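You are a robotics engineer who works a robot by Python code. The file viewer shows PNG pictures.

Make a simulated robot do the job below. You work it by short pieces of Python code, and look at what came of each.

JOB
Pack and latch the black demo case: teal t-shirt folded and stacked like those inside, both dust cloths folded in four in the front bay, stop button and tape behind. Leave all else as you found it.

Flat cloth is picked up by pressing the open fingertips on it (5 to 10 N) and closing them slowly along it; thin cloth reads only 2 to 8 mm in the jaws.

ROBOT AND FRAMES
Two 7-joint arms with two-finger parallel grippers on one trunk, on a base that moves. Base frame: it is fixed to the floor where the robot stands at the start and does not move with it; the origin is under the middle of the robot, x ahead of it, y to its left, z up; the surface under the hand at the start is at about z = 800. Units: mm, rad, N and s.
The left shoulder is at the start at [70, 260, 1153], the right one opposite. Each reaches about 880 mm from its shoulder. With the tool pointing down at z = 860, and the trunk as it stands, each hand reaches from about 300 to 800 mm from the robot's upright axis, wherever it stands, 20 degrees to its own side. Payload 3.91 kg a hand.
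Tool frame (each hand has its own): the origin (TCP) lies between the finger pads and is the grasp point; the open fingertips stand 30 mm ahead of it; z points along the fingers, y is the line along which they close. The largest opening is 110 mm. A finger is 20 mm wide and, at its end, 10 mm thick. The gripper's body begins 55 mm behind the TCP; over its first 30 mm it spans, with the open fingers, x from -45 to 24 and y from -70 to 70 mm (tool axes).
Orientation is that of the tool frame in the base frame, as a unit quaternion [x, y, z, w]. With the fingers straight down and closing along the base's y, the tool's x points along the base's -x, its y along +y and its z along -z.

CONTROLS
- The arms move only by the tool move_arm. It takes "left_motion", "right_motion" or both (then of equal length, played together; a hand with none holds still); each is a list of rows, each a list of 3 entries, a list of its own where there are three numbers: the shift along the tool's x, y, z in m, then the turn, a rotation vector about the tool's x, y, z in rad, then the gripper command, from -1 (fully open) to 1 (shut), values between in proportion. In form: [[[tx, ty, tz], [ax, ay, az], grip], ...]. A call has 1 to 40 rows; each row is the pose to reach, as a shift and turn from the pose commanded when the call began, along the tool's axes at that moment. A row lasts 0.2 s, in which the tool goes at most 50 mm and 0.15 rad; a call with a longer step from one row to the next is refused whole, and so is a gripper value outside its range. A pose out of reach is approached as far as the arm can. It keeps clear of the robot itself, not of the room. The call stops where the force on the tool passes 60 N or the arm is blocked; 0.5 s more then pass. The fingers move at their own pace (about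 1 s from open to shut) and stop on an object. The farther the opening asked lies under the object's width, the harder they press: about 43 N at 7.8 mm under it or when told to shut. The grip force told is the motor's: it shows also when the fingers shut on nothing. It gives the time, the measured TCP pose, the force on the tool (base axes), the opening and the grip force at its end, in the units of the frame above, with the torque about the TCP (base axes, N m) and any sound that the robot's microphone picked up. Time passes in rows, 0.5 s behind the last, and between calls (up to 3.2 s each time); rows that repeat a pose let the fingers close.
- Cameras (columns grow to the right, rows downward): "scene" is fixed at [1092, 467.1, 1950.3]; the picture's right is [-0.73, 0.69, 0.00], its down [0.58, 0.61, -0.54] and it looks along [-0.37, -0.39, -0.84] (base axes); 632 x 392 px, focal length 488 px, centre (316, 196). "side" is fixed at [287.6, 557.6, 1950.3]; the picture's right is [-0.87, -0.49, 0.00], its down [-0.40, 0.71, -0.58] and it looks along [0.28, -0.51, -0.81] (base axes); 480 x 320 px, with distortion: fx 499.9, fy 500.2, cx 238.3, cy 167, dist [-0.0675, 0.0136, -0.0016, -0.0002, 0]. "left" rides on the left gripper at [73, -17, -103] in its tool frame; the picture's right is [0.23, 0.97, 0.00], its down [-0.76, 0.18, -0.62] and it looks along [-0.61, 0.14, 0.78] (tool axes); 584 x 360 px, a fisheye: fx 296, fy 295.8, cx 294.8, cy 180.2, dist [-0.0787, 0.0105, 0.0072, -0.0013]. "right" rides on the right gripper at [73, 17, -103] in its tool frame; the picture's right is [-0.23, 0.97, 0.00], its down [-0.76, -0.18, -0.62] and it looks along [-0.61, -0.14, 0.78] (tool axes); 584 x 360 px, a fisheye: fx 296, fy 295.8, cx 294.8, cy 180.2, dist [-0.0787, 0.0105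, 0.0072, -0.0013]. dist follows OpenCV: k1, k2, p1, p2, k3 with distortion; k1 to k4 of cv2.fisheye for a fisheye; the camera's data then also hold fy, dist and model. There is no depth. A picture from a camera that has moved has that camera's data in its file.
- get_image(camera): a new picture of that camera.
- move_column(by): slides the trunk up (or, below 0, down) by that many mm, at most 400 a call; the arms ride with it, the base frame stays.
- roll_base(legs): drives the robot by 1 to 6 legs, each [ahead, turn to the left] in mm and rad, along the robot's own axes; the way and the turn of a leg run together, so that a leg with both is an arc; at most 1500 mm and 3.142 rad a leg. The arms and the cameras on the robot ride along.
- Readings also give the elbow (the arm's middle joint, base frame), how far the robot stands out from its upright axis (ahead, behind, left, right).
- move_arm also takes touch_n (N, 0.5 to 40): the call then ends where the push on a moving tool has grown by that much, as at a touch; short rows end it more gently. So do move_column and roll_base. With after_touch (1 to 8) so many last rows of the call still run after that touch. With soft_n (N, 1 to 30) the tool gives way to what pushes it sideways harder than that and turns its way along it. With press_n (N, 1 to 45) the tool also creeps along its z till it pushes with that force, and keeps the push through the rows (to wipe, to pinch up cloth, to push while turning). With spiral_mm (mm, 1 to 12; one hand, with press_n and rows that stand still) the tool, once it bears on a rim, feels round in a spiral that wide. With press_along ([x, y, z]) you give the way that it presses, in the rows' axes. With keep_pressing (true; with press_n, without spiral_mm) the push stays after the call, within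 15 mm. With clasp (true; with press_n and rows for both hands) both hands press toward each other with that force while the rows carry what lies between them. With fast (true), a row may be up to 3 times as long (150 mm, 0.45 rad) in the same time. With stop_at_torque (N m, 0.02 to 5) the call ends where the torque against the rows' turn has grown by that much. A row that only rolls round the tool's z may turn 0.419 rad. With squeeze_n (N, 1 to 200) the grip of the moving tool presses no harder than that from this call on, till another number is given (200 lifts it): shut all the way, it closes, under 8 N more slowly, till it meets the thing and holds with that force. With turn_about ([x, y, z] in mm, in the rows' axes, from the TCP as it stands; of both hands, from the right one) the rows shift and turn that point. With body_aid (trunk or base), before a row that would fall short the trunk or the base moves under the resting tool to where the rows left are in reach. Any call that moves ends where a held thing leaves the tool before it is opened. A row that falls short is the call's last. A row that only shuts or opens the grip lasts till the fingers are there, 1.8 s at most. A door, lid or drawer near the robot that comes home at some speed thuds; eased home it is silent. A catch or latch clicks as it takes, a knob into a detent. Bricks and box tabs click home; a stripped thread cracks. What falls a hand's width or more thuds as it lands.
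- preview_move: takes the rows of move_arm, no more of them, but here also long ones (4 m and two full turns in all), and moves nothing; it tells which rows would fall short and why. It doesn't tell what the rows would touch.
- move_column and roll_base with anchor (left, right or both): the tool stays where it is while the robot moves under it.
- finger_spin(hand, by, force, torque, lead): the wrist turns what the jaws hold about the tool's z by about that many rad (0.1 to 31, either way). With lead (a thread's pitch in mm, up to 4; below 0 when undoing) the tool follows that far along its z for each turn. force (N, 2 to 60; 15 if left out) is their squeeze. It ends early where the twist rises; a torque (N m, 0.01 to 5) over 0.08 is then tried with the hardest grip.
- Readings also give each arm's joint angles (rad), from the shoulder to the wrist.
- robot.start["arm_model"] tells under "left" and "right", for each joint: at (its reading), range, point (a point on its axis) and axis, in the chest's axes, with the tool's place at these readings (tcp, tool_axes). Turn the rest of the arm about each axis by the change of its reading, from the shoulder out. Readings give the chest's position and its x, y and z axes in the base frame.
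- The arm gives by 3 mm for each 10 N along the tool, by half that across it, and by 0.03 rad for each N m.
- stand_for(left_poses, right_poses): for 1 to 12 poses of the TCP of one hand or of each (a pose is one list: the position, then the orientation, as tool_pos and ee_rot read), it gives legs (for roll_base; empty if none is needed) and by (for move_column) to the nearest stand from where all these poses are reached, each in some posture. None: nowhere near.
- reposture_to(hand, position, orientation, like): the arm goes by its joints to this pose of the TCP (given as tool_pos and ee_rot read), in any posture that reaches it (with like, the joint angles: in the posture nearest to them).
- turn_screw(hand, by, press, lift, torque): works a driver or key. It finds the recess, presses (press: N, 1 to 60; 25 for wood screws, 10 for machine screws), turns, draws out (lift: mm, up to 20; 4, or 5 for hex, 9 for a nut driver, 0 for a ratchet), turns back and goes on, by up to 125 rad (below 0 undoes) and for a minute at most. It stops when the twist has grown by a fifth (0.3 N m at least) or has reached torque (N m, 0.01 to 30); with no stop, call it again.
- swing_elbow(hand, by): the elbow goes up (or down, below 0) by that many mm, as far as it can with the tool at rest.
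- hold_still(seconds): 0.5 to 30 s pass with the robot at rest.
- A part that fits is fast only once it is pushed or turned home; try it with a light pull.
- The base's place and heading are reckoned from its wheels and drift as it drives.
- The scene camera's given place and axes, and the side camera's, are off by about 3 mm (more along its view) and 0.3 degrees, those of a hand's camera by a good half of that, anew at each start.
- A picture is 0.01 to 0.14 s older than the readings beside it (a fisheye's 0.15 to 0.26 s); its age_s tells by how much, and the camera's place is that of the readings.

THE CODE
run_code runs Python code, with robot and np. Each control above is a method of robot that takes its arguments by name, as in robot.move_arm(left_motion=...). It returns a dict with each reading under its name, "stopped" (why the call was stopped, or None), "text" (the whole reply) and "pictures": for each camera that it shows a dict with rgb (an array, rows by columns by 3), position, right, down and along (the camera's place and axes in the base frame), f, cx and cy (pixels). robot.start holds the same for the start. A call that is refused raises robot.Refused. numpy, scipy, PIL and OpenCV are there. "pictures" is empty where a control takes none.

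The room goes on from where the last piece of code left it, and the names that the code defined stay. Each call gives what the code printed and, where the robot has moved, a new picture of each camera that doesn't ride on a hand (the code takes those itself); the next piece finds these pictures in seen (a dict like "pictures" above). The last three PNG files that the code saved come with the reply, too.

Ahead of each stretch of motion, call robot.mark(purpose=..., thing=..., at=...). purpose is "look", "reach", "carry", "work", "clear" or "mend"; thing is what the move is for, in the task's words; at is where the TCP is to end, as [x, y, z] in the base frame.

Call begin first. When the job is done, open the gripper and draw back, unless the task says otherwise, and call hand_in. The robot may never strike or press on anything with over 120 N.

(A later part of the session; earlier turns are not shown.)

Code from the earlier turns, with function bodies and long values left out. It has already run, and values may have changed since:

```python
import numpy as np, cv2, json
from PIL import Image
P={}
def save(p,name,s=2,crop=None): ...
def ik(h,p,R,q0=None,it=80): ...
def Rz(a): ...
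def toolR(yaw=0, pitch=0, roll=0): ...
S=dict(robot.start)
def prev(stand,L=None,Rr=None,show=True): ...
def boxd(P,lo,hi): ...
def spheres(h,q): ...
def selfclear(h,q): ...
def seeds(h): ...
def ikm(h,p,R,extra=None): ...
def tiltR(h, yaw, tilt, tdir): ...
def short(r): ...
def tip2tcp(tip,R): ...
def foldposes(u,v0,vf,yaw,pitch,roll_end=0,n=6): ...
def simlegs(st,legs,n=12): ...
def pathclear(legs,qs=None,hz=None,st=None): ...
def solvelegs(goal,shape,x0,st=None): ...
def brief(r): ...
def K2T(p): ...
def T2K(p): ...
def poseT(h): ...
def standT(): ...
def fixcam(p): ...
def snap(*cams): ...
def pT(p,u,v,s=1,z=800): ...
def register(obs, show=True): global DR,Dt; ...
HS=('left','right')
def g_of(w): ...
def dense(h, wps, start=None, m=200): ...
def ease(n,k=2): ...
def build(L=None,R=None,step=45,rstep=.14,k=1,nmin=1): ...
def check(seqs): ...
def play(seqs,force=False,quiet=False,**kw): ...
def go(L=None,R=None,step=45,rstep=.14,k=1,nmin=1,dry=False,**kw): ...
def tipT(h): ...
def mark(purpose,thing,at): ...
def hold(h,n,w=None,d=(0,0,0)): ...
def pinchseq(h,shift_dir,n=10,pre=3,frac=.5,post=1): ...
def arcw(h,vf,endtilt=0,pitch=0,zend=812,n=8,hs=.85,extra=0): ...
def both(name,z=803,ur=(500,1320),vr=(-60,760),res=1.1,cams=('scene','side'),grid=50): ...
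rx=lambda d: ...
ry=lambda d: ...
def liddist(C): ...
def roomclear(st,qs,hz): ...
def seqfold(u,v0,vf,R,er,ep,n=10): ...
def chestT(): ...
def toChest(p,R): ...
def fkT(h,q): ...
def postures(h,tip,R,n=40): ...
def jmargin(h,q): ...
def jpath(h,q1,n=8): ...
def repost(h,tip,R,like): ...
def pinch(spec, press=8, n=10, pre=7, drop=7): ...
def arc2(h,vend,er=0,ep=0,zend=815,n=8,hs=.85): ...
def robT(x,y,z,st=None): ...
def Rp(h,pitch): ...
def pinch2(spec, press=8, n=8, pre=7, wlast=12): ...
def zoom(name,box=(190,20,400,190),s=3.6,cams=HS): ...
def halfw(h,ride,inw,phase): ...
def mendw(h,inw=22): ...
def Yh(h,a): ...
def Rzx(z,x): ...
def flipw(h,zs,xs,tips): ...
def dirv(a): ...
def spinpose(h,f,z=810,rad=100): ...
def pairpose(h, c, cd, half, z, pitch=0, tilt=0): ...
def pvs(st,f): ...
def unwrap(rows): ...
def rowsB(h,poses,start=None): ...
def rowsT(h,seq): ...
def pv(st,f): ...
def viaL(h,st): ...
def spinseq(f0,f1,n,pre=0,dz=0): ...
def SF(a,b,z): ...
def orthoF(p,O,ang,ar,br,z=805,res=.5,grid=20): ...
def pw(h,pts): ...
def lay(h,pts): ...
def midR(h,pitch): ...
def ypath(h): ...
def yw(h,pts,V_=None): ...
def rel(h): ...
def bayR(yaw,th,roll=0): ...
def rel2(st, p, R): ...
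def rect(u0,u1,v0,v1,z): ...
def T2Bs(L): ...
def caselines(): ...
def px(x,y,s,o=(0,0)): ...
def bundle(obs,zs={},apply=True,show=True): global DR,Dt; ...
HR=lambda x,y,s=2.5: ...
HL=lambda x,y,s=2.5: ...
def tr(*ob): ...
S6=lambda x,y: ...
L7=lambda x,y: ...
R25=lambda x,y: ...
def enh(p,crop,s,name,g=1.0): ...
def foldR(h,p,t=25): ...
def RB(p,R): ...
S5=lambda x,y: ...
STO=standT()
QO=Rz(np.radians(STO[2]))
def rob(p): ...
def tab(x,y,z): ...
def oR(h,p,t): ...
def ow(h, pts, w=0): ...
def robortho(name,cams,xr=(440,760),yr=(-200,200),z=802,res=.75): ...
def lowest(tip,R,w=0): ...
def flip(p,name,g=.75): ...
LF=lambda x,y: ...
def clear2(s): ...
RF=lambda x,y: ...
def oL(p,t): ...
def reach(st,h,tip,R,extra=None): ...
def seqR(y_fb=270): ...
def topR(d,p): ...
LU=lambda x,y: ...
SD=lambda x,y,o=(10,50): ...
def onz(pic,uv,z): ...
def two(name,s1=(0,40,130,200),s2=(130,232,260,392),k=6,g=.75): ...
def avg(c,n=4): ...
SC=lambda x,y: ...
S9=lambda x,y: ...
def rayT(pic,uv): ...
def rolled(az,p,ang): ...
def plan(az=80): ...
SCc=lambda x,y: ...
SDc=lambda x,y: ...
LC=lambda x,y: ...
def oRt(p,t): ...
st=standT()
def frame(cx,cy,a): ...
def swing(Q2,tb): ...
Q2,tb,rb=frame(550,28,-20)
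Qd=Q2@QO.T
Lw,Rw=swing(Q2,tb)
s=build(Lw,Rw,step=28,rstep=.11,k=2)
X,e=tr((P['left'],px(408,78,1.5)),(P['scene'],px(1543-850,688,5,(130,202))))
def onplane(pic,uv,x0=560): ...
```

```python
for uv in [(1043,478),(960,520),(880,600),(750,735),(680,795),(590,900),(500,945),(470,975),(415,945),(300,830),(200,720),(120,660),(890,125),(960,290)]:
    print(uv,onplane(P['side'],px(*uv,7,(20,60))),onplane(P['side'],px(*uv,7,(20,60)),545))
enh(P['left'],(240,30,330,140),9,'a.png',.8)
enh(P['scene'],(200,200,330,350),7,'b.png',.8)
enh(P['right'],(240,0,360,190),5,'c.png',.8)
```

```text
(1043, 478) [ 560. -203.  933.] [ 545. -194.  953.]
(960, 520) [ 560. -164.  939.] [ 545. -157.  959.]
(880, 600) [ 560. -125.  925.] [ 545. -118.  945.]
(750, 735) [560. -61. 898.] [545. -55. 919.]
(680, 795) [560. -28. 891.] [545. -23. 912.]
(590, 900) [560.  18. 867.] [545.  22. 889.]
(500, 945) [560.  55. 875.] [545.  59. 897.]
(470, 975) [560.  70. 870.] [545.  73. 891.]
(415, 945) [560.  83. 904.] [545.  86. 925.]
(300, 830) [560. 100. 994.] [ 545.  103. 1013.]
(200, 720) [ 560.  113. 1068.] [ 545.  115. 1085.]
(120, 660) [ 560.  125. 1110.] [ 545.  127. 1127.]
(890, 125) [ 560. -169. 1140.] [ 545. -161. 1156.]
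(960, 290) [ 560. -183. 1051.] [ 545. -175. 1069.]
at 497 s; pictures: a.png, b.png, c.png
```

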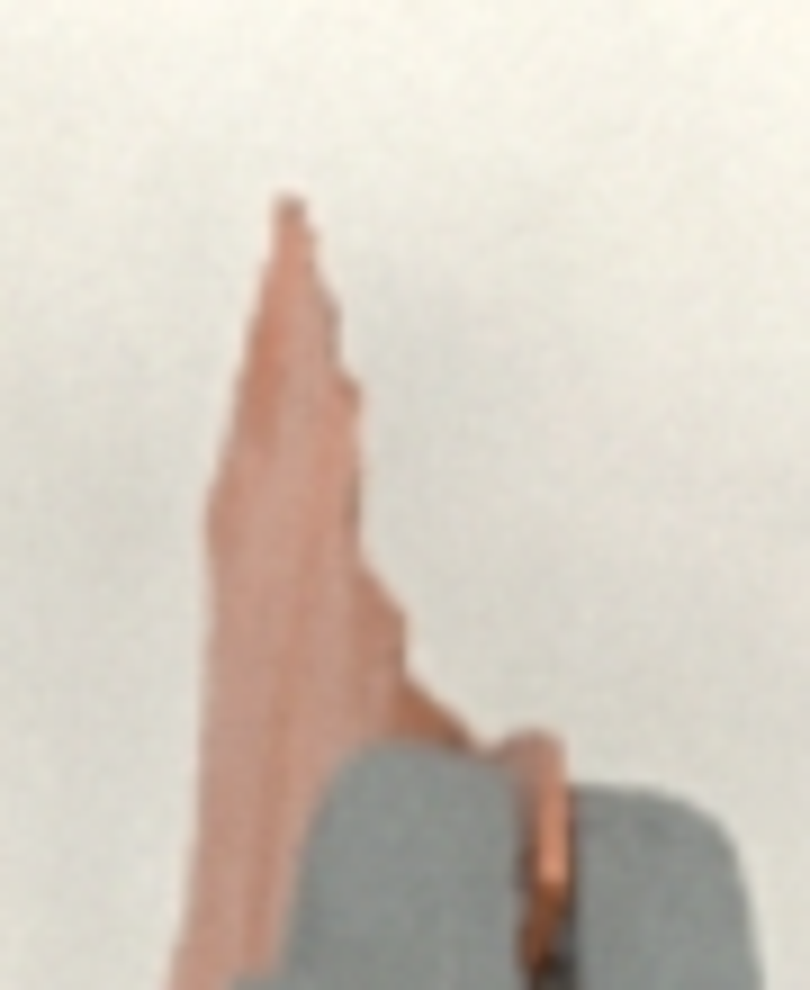

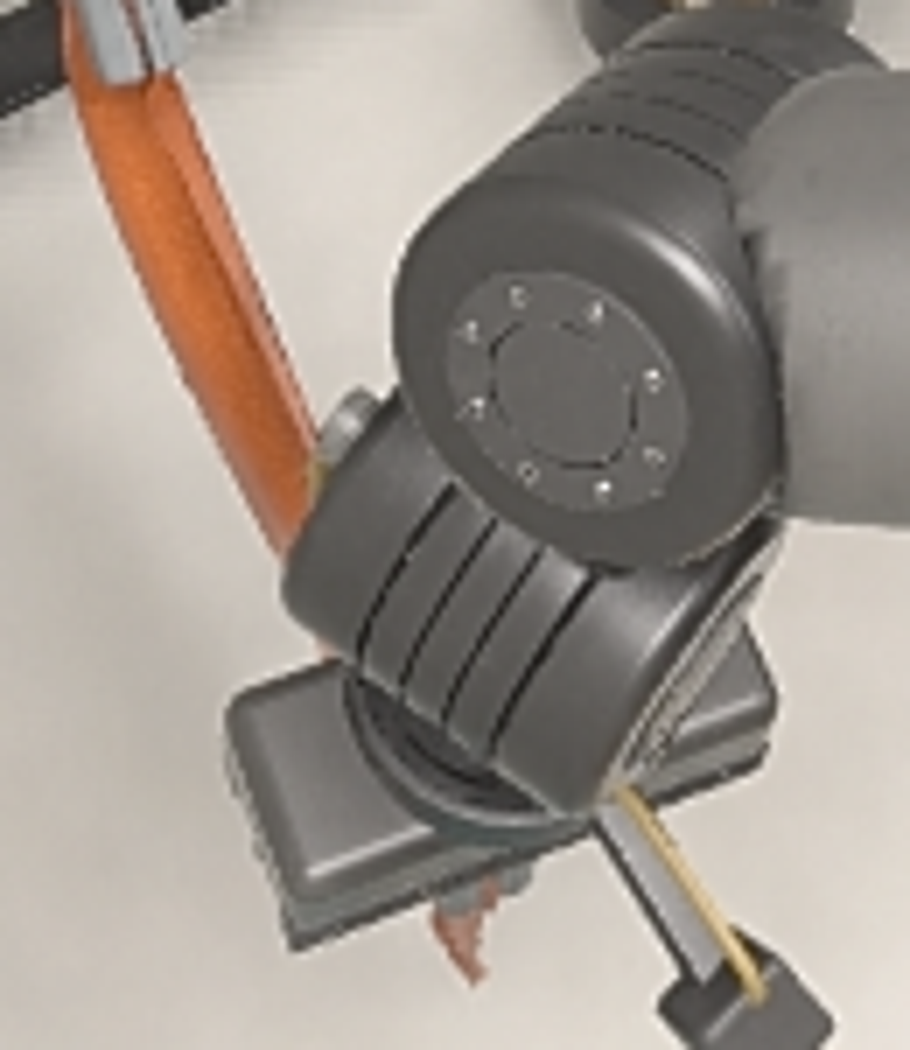

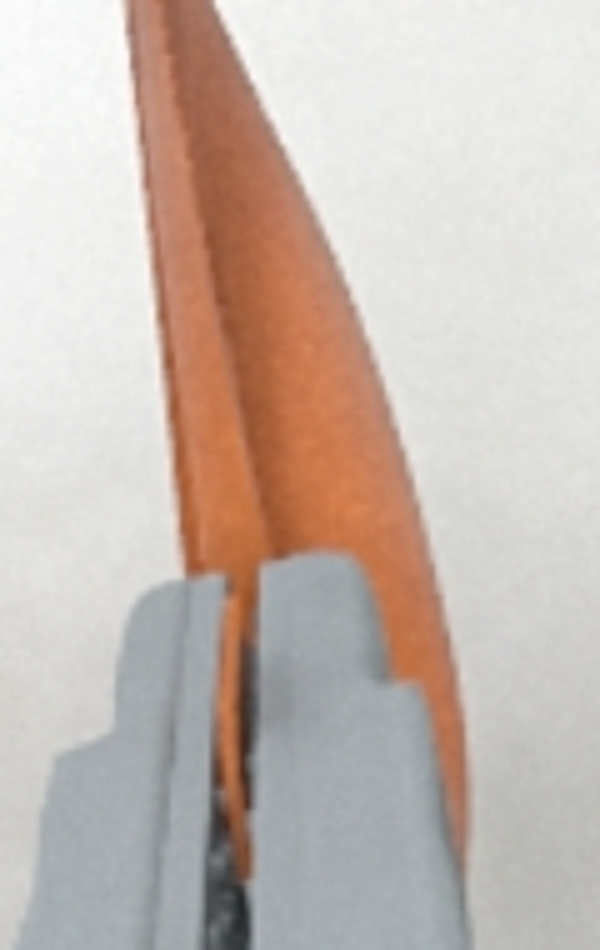

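```python
def cR(g,beta,mis):
    # right hand: cloth leaves along -x_tool, swung forward by g from down; fingers point left, bent out of plane by beta (>0: wrist to the robot / below), in-plane mismatch mis
    B=Q2@ry(g)@Rz(np.radians(-beta))@Rz(np.radians(90))@ry(90-mis)@toolR(180)
    return B
Y=118
L2=[(tb(535,Y,1104),Qd@oR('left',5,3),0,60),(tb(521,Y,1076),Qd@oR('left',4,3),0,40),(tb(546,Y,1050),Qd@oR('left',2,3),0,40),(tb(612,Y,992),Qd@oR('left',0,3),0,90),(tb(680,Y,930),Qd@oR('left',0,3),0,90),(tb(646,Y,905),Qd@oR('left',10,3),0,60),(tb(594,Y,862),Qd@oR('left',22,3),0,80),(tb(540,Y,822),Qd@oR('left',36,3),0,80)]
for mis,b0 in [(12,10),(15,0),(20,10)]:
    R2=[(tb(535,-Y,1104),cR(4,b0,mis),0,60),(tb(521,-Y,1076),cR(3,b0,mis),0,40),(tb(546,-Y,1050),cR(0,b0,mis),0,40),(tb(612,-Y,992),cR(0,b0,mis),0,90),(tb(680,-Y,930),cR(3,b0,mis+5),0,90),(tb(646,-Y,905),cR(20,-5,mis+10),0,60),(tb(594,-Y,864),cR(45,-25,24),0,80),(tb(545,-Y,828),cR(65,-40,15),0,80)]
    s2=build(L2,R2,step=35,rstep=.15);print(mis,b0,check(s2)[:350],clear2(s2))
    for w in R2[4:]:
        Rw_=w[1];wr=w[0]-250*Rw_[:,2];print('   z',(Q2.T@Rw_[:,2]).round(2),'low',lowest(w[0],Rw_,30),'wrist',wr.round())
```

```text
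12 10 right hand would fall short: row 31 (row 31: joint 3, 7 at its end (1 is at the shoulder); short by 8.0 mm and 0.052 rad; another posture of the arm reaches the last pose; with body_aid the robot looks for a place from which the rows are in reach) {'arms': 201, 'lid': 101, 'wallR': 228, 'wallB': 185, 'ik': 13}
   z [ 0.18  0.94 -0.28] low 907.4 wrist [ 919.  -96. 1001.]
   z [ 0.05  0.92 -0.38] low 874.7 wrist [ 918.  -92. 1000.]
   z [ 0.01  0.83 -0.56] low 842.7 wrist [ 879.  -62. 1004.]
   z [-0.03  0.74 -0.67] low 808.1 wrist [844. -34. 996.]
15 0 right hand would fall short: row 26 (row 26: joint 3, 7 at its end (1 is at the shoulder); short by 8.0 mm and 0.052 rad; another posture of the arm reaches the last pose; with body_aid the robot looks for a place from which the rows are in reach) {'arms': 201, 'lid': 90, 'wallR': 227, 'wallB': 185, 'ik': 13}
   z [ 0.02  0.94 -0.34] low 913.1 wrist [ 960. -102. 1015.]
   z [ 0.07  0.9  -0.42] low 879.4 wrist [ 914.  -86. 1011.]
   z [ 0.01  0.83 -0.56] low 842.7 wrist [ 879.  -62. 1004.]
   z [-0.03  0.74 -0.67] low 808.1 wrist [844. -34. 996.]
20 10 right hand would fall short: row 26 (row 26: joint 3, 7 at its end (1 is at the shoulder); short by 8.0 mm and 0.052 rad; another posture of the arm reaches the last pose; with body_aid the robot looks for a place from which the rows are in reach) {'arms': 201, 'lid': 106, 'wallR': 238, 'wallB': 185, 'ik': 13}
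   z [ 0.18  0.89 -0.41] low 919.6 wrist [ 921.  -84. 1033.]
   z [ 0.1   0.86 -0.5 ] low 887.3 wrist [ 908.  -75. 1029.]
   z [ 0.01  0.83 -0.56] low 842.7 wrist [ 879.  -62. 1004.]
   z [-0.03  0.74 -0.67] low 808.1 wrist [844. -34. 996.]
at 497 s; pictures: scene, side
```

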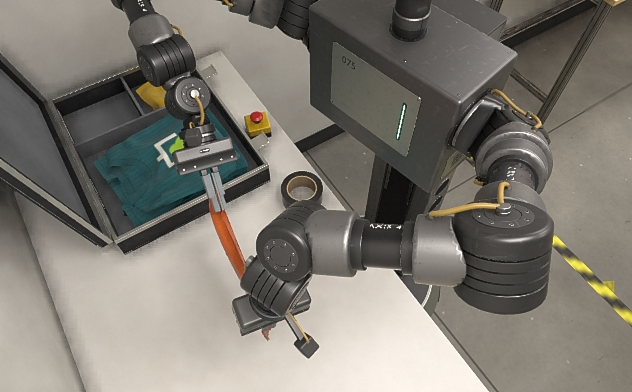

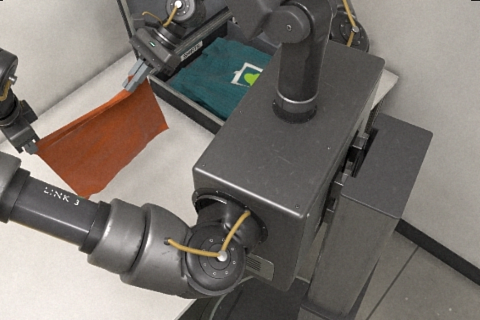

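```python
def caseclear(s):
    qs={h:np.array(S[h+'_joint angles']) for h in HS};st=standT();Q=Rz(np.radians(st[2]));m=1e4;mt=1e4
    for i in range(len(next(iter(s.values())))):
        for h in s:
            qs[h],e=ik(h,*toChest(s[h][i][0],s[h][i][1]),qs[h]);C,r=spheres(h,qs[h]);C=C@Q.T+[st[0],st[1],st[3]]
            d=np.linalg.norm(C-np.clip(C,[665,-640,800],[1104,-78,889]),axis=1)-r;m=min(m,d.min());mt=min(mt,(C[:-1,2]-800-r[:-1]).min())
    return round(m),round(mt)
R2=[(tb(535,-Y,1104),cR(4,8,12),0,60),(tb(521,-Y,1076),cR(3,8,12),0,40),(tb(546,-Y,1050),cR(0,8,12),0,40),(tb(612,-Y,992),cR(0,8,12),0,90),(tb(680,-Y,930),cR(3,8,16),0,90),(tb(646,-Y,905),cR(18,-5,22),0,60),(tb(594,-Y,864),cR(38,-22,24),0,80),(tb(545,-Y,828),cR(52,-33,22),0,80)]
s2=build(L2,R2,step=35,rstep=.15);print(check(s2)[:350],clear2(s2),caseclear(s2))
r=go(L2[:1],R2[:1],step=20,rstep=.08,k=2)
snap('scene','side','left','right')
Image.fromarray(np.vstack([np.hstack([P['left']['rgb'],P['right']['rgb']]).astype(np.uint8)])).resize((1752,540),Image.LANCZOS).save('a.png')
enh(P['side'],(20,60,200,230),6,'b.png',.7)
```

```text
every row is in reach {'arms': 207, 'lid': 98, 'wallR': 226, 'wallB': 185, 'ik': 0} (46, 30)
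t=499.4 stopped=None
 left: T[ 885.9  390.2 1133.9] tip[ 888.2  388.7 1104. ] z[ 0.08 -0.05 -1.  ] y[ 0.99 -0.14  0.08] F[-1.6 -8.6 -0.9] w=1.9 g=42.7 q=[ 2.14  0.39 -2.1   1.84 -1.06  0.36  1.09] elb[ 711.  564. 1469.]
 right: T[ 844.9  119.6 1109.8] tip[ 853.6  147.5 1103.2] z[ 0.29  0.93 -0.22] y[ 0.96 -0.28  0.07] F[ 2.2  9.7 -1.4] w=1.9 g=43.1 q=[ 1.42  0.93 -2.04  2.43  0.32 -0.43 -2.1 ] elb[ 791. -360. 1237.]
 stand [ 402.7  118.9   11.7 1288.6]
 left joints allow a turn about the tool's z of: [4.189, -1.92]
 right joints allow a turn about the tool's z of: [5.061, -0.873]
at 500 s; pictures: scene, side, a.png, b.png
```

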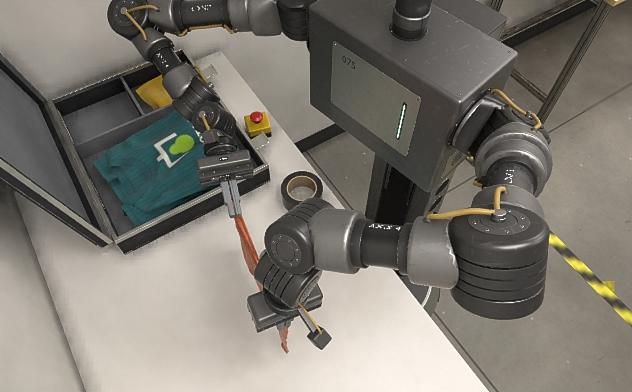

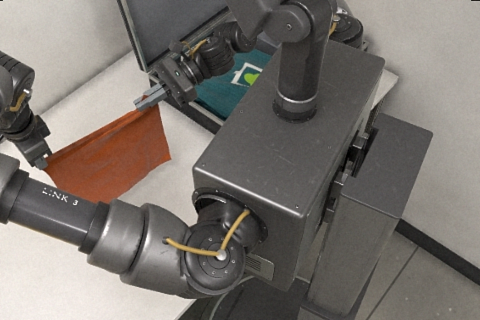

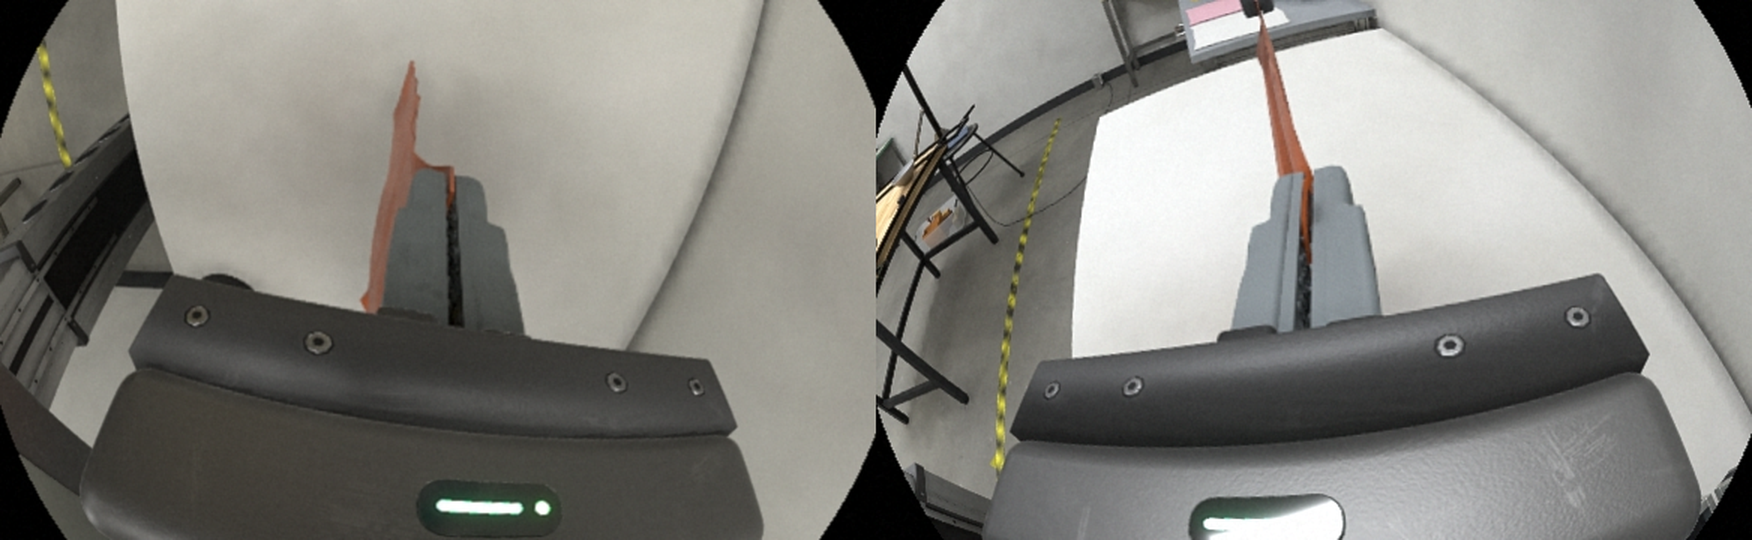

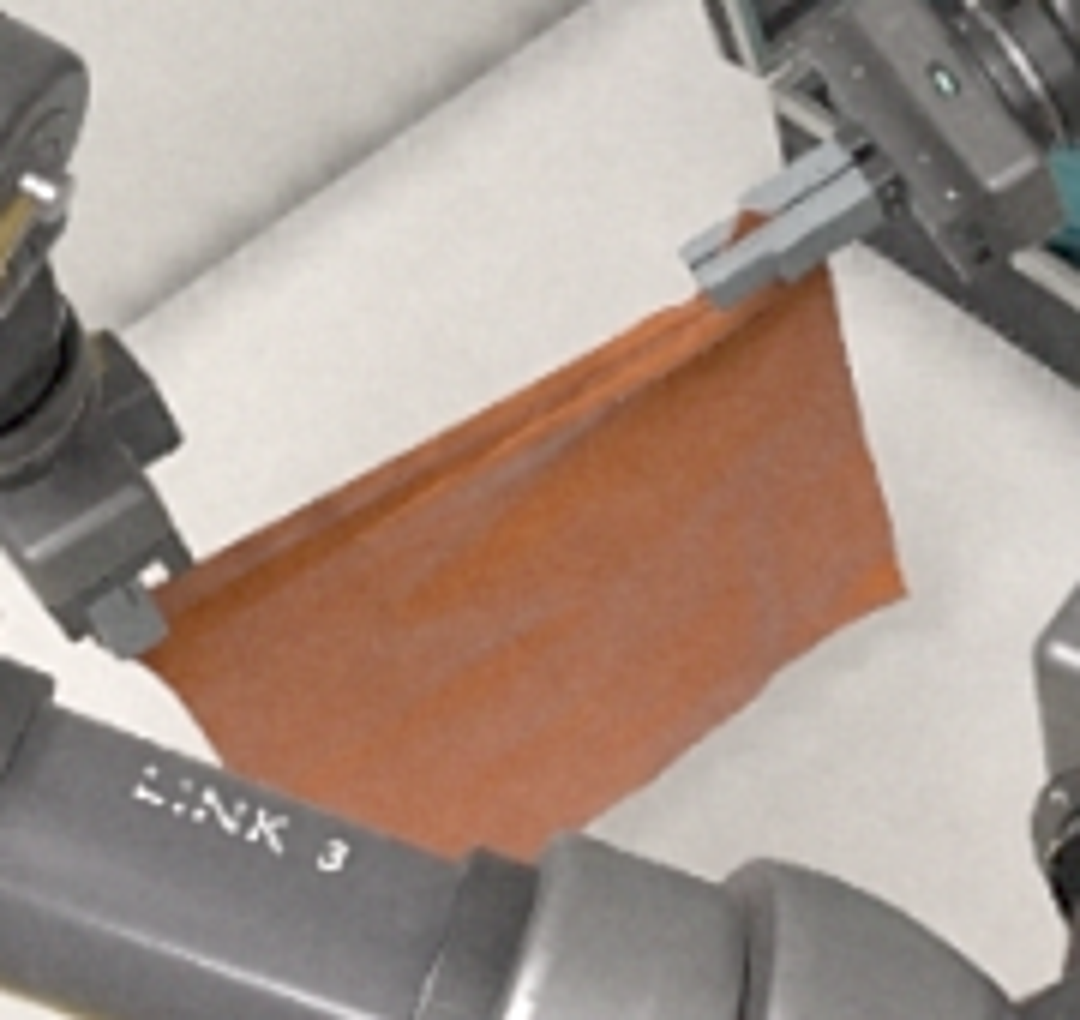

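```python
X,e=tr((P['left'],px(366,298,1.5)),(P['side'],px(908,596,6,(20,60))));print(rb(X).round(),e)
X,e=tr((P['left'],px(412,61,1.5)),(P['scene'],np.array([286.5,353.])));print(rb(X).round(),e)
for uv in [(908,596),(780,665),(650,785),(570,835),(215,755),(135,655),(830,265),(750,210),(870,440)]:
    print(uv,onplane(P['side'],px(*uv,6,(20,60)),535),onplane(P['side'],px(*uv,6,(20,60)),520))
print(rb(tipT('left')),rb(tipT('right')))
```

```text
[ 528. -175.  857.] [3.8, 3.8]
[531. 105. 840.] [1.2, 1.2]
(908, 596) [ 535. -179.  841.] [ 520. -170.  864.]
(780, 665) [ 535. -108.  853.] [ 520. -101.  876.]
(650, 785) [535. -33. 832.] [520. -27. 855.]
(570, 835) [535.   9. 836.] [520.  14. 858.]
(215, 755) [ 535.  126. 1017.] [ 520.  128. 1036.]
(135, 655) [ 535.  134. 1090.] [ 520.  136. 1107.]
(830, 265) [ 535. -171. 1070.] [ 520. -163. 1088.]
(750, 210) [ 535. -142. 1122.] [ 520. -134. 1139.]
(870, 440) [ 535. -174.  958.] [ 520. -166.  978.]
[ 534.51851511  122.09478498 1104.03089791] [ 534.88925286 -121.55204183 1103.2050957 ]
at 500 s; pictures: none, as the robot has not moved
```

```python
Y=116
mark('work','orange dust cloth: lay it and fold it in half',tb(545,0,845))
r=go([(tb(525,Y,1080),Qd@oR('left',4,3),0)],[(tb(525,-Y,1071),cR(3,8,12),0)],step=15,k=2)
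snap('scene','side','left','right')
Image.fromarray(np.vstack([np.hstack([P['left']['rgb'],P['right']['rgb']]).astype(np.uint8)])).resize((1752,540),Image.LANCZOS).save('a.png')
enh(P['side'],(20,60,200,230),6,'b.png',.7)
print(rb(tipT('left')),rb(tipT('right')))
```

```text
t=501.5 stopped=None
 left: T[ 876.8  387.5 1108.7] tip[ 878.7  385.9 1078.8] z[ 0.06 -0.06 -1.  ] y[ 0.99 -0.14  0.07] F[-0.  -1.5 -0.4] w=1.9 g=43.5 q=[ 2.09  0.39 -2.1   1.88 -1.05  0.32  1.11] elb[ 717.  567. 1453.]
 right: T[ 835.5  124.3 1076.5] tip[ 843.9  152.4 1070.3] z[ 0.28  0.94 -0.21] y[ 0.96 -0.28  0.05] F[ 0.5  2.4 -1.8] w=1.9 g=42.9 q=[ 1.28  0.9  -2.03  2.39  0.4  -0.39 -2.21] elb[ 788. -355. 1202.]
 stand [ 402.7  119.1   11.7 1288.6]
 left joints allow a turn about the tool's z of: [4.189, -1.92]
 right joints allow a turn about the tool's z of: [5.236, -0.698]
[ 525.54279405  117.9055465  1078.80596793] [ 524.60303193 -118.116929   1070.3113031 ]
at 502 s; pictures: scene, side, a.png, b.png
```

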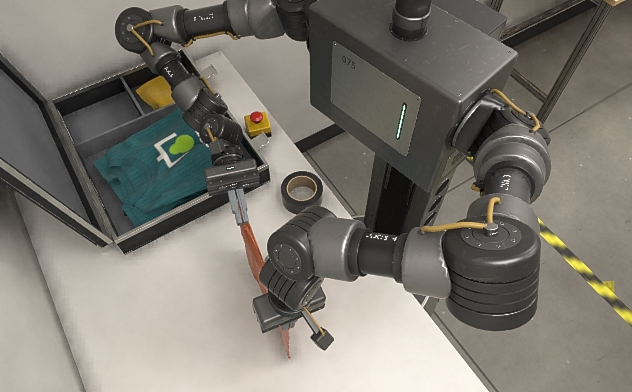

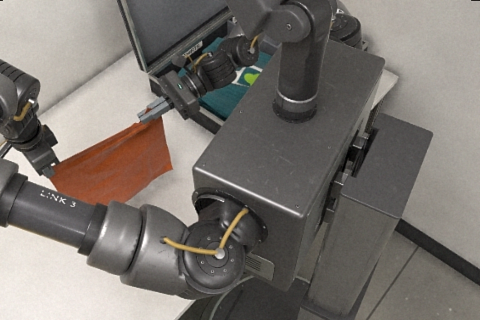

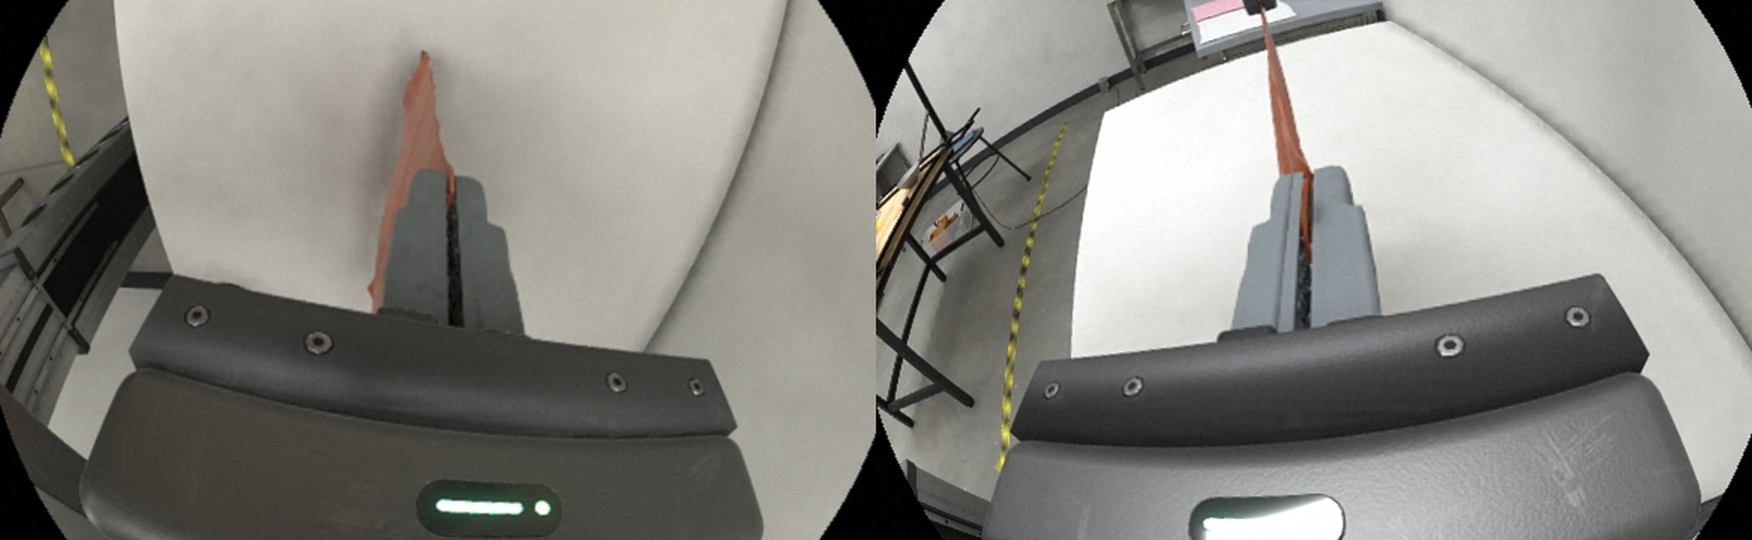

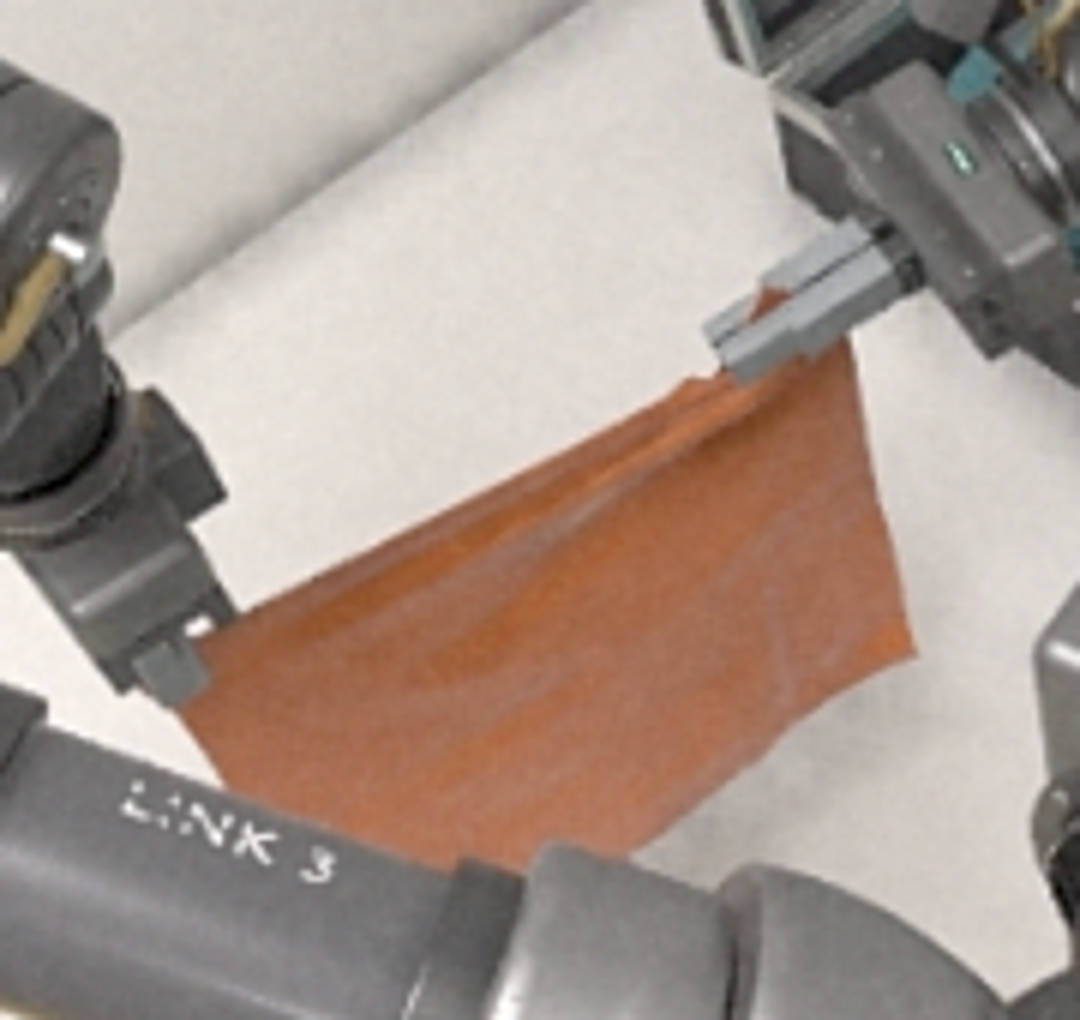

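```python
X,e=tr((P['left'],px(368,288,1.5)),(P['side'],px(918,656,6,(20,60))));print(rb(X).round(),e)
X,e=tr((P['left'],px(424,51,1.5)),(P['scene'],np.array([289,358.5])));print(rb(X).round(),e)
avg('side',4);enh(P['side'],(120,90,185,145),16,'a.png',.7)
avg('scene',4);enh(P['scene'],(220,185,290,290),10,'b.png',.7)
pr,Rr=poseT('right');tipr=tipT('right')
def ontool(pic,uv,y=0):
    o,d=rayT(pic,uv);o=Rr.T@(o-tipr);d=Rr.T@d;return (o+d*(y-o[1])/d[1]).round()
for uv in [(770,288),(745,320),(795,295),(850,335),(700,380),(725,372),(600,430),(875,480),(718,345),(738,385)]:print(uv,ontool(P['side'],px(*uv,6,(20,60))))
```

```text
[ 516. -168.  830.] [3.7, 3.7]
[528. 108. 798.] [1.6, 1.6]
(770, 288) [ 19.   0. -22.]
(745, 320) [11.  0. -8.]
(795, 295) [  7.   0. -30.]
(850, 335) [-35.   0. -41.]
(700, 380) [-5.  0. 19.]
(725, 372) [-10.   0.   9.]
(600, 430) [ 3.  0. 62.]
(875, 480) [-132.    0.  -22.]
(718, 345) [7. 0. 6.]
(738, 385) [-21.   0.   7.]
at 502 s; pictures: a.png, b.png
```

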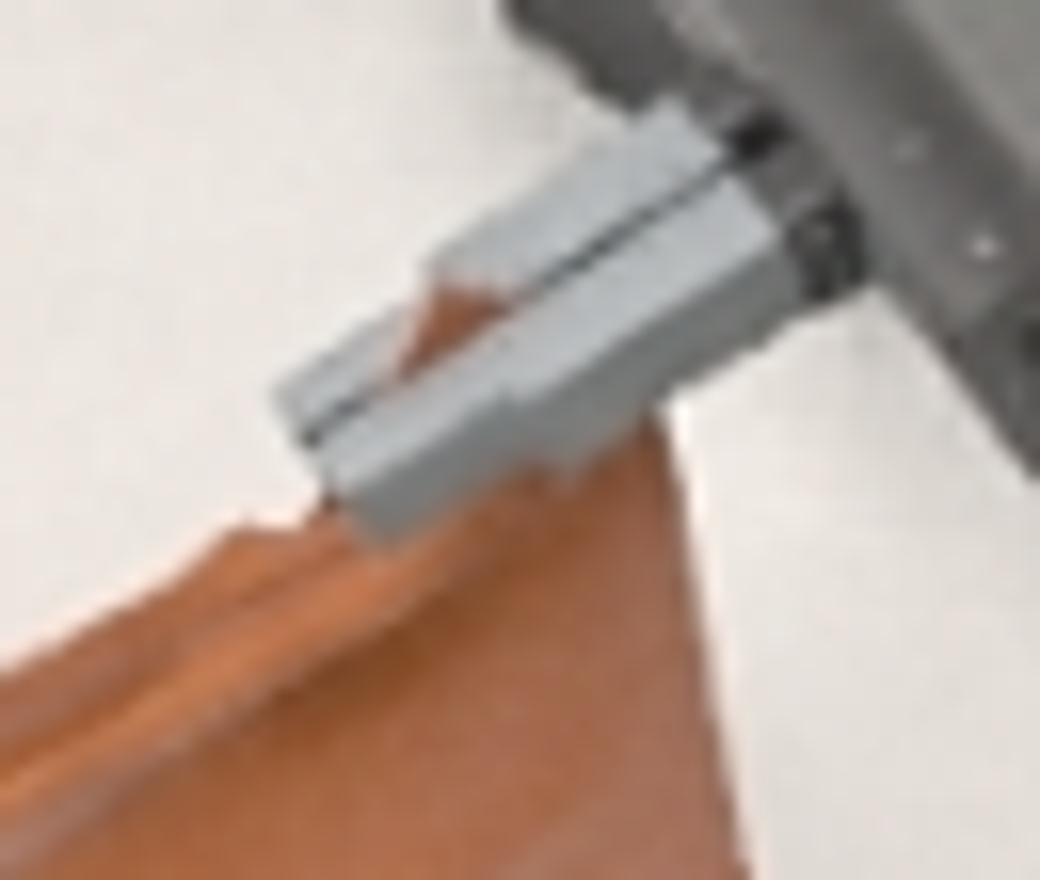

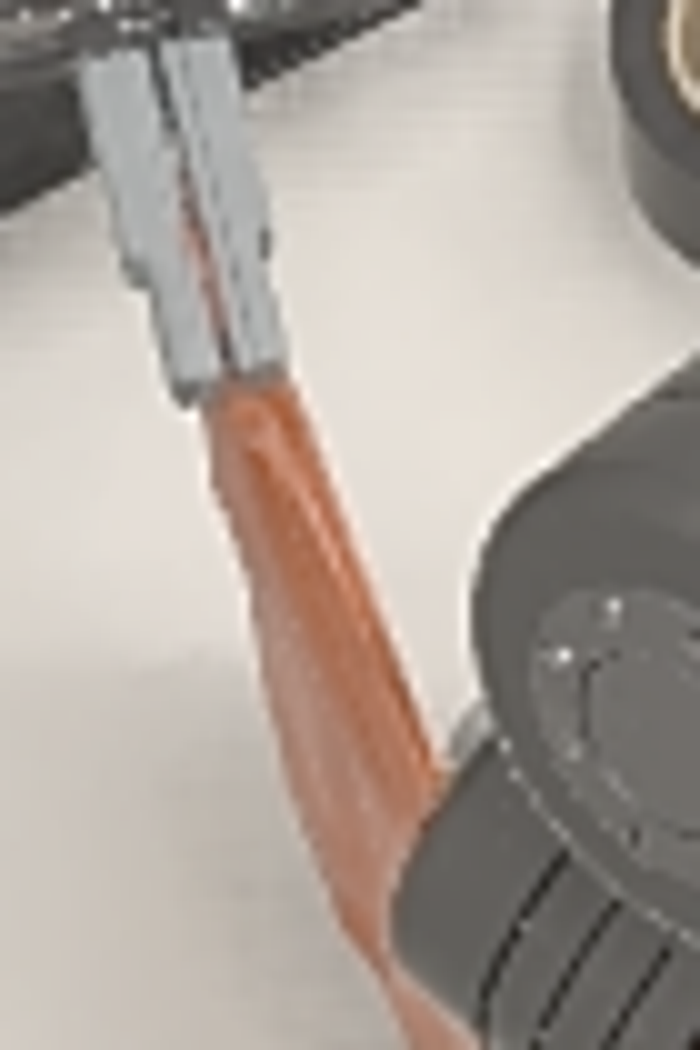

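```python
Y=116
L2=[(tb(527,Y,1066),Qd@oR('left',3,3),0,25),(tb(550,Y,1040),Qd@oR('left',2,3),0,38),(tb(614,Y,980),Qd@oR('left',0,3),0,90),(tb(680,Y,918),Qd@oR('left',0,3),0,90)]
R2=[(tb(526,-Y,1047),cR(3,6,18),0,25),(tb(549,-Y,1020),cR(0,5,24),0,38),(tb(613,-Y,962),cR(0,4,27),0,90),(tb(679,-Y,902),cR(2,3,28),0,90)]
s=build(L2,R2,step=22,k=2);print(check(s),clear2(s),caseclear(s))
r=play(s)
snap('scene','side','left','right')
Image.fromarray(np.vstack([np.hstack([P['left']['rgb'],P['right']['rgb']]).astype(np.uint8)])).resize((1752,540),Image.LANCZOS).save('a.png')
O2=tb(0,0,0)[:2];H2=STO[2]-20
def ortho2(name,cams,xr=(460,760),yr=(-200,200),z=802,res=.6):
    Image.fromarray(np.hstack([orthoF(P[c],O2,H2,xr,yr,z=z,res=res,grid=50) for c in cams])).save(name)
ortho2('b.png',('left','scene','side'))
```

```text
every row is in reach {'arms': 212, 'lid': 96, 'wallR': 231, 'wallB': 185, 'ik': 0} (68, 104)
t=505.1 stopped=None
 left: T[1031.6  363.4  947.3] tip[1031.5  361.9  917.3] z[-0.   -0.05 -1.  ] y[ 0.99 -0.14  0.01] F[-0.3 -2.3 -0.4] w=1.9 g=43.5 q=[ 1.6  -0.06 -2.25  0.73 -1.06  0.55  0.58] elb[ 800.  410. 1282.]
 right: T[991.2 106.3 914.3] tip[996.8 132.3 900.5] z[ 0.19  0.87 -0.46] y[ 0.98 -0.2   0.03] F[ 0.2  2.6 -1.3] w=1.9 g=43.3 q=[ 1.31  0.7  -2.12  1.61  0.18  0.12 -1.93] elb[ 828. -290. 1195.]
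 stand [ 402.9  119.4   11.7 1290.2]
 left joints allow a turn about the tool's z of: [3.84, -2.793]
 right joints allow a turn about the tool's z of: [5.411, -1.222]
at 505 s; pictures: scene, side, a.png
```

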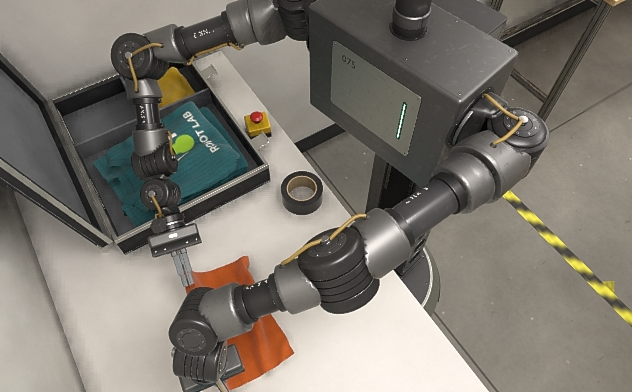

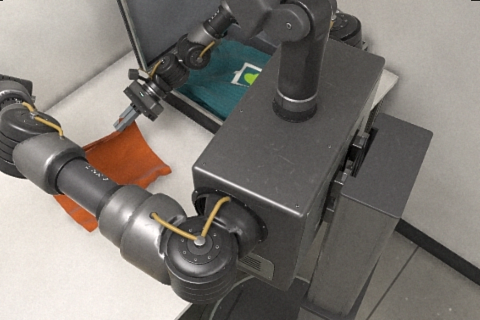

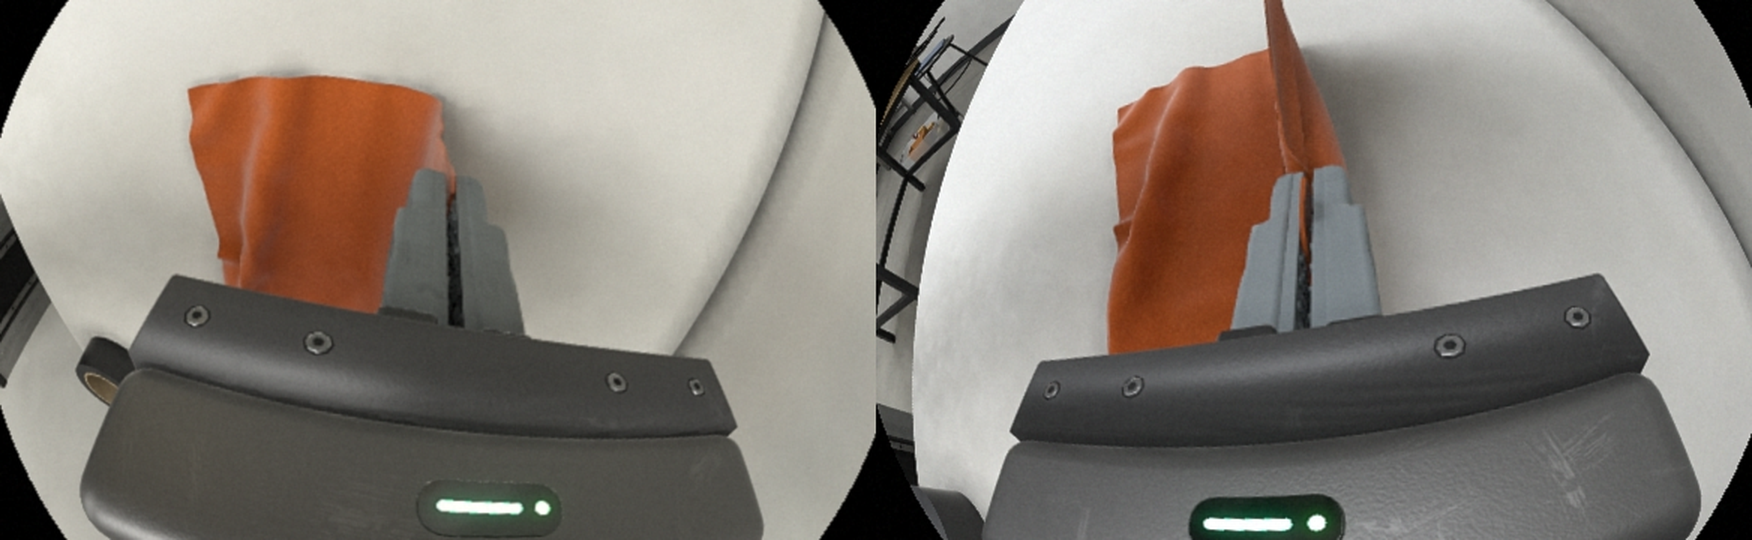

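```python
snap('scene','side','left','right')
ortho2('o1.png',('left','scene','side'))
enh(P['side'],(30,100,190,240),7,'o2.png',.7)
enh(P['scene'],(170,240,310,392),6,'o3.png',.8)
```

```text
at 505 s; pictures: o2.png, o3.png
```

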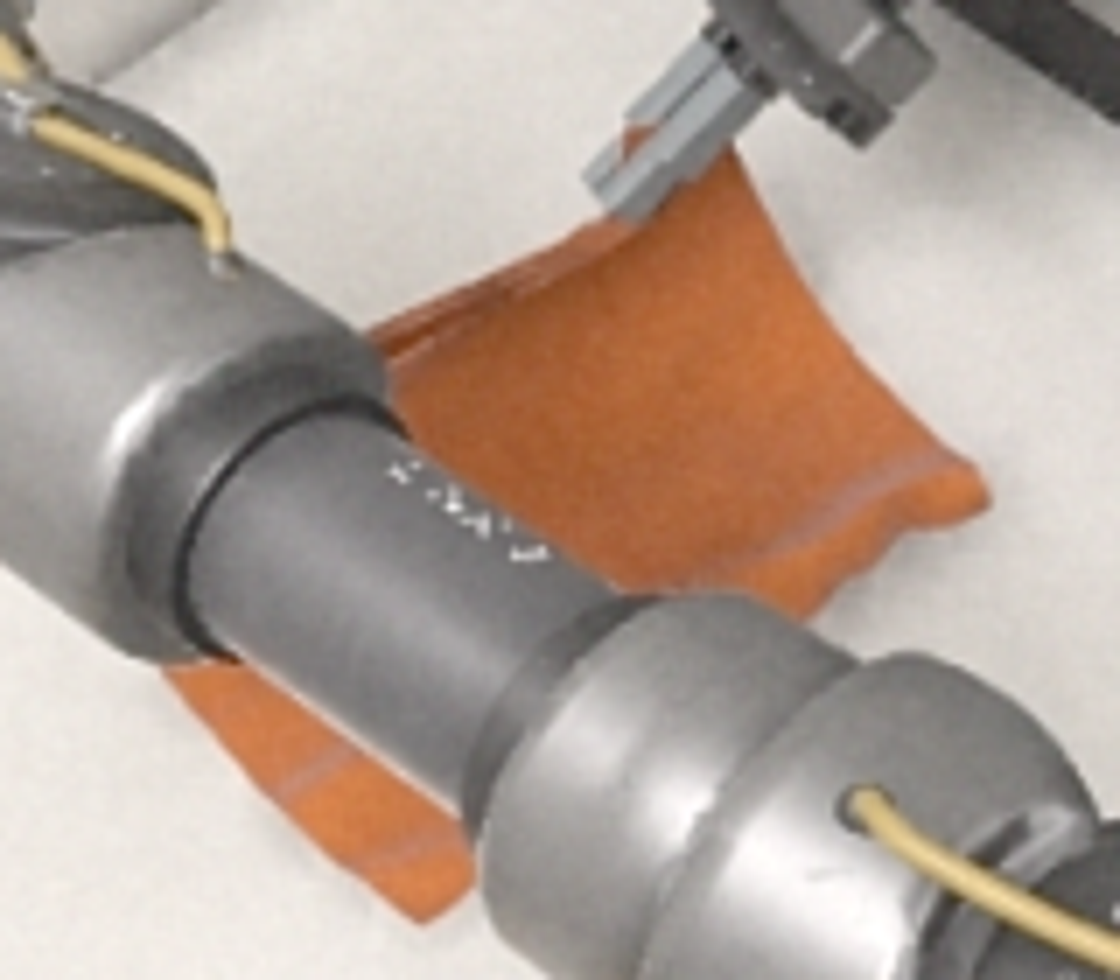

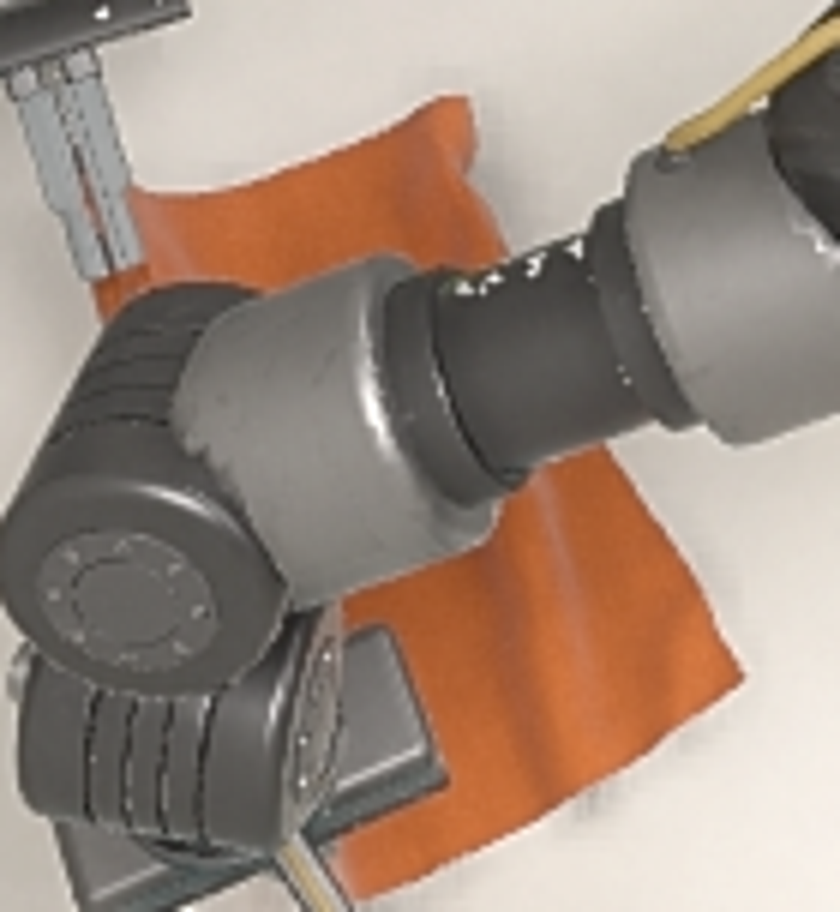

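```python
ortho2('o1.png',('left','right','scene'),res=.65,xr=(470,740),yr=(-210,170))
save(P['left'],'o2.png',5,(100,20,340,220))
save(P['right'],'o3.png',5,(130,10,350,240))
```

```text
at 505 s; pictures: o1.png, o2.png, o3.png
```

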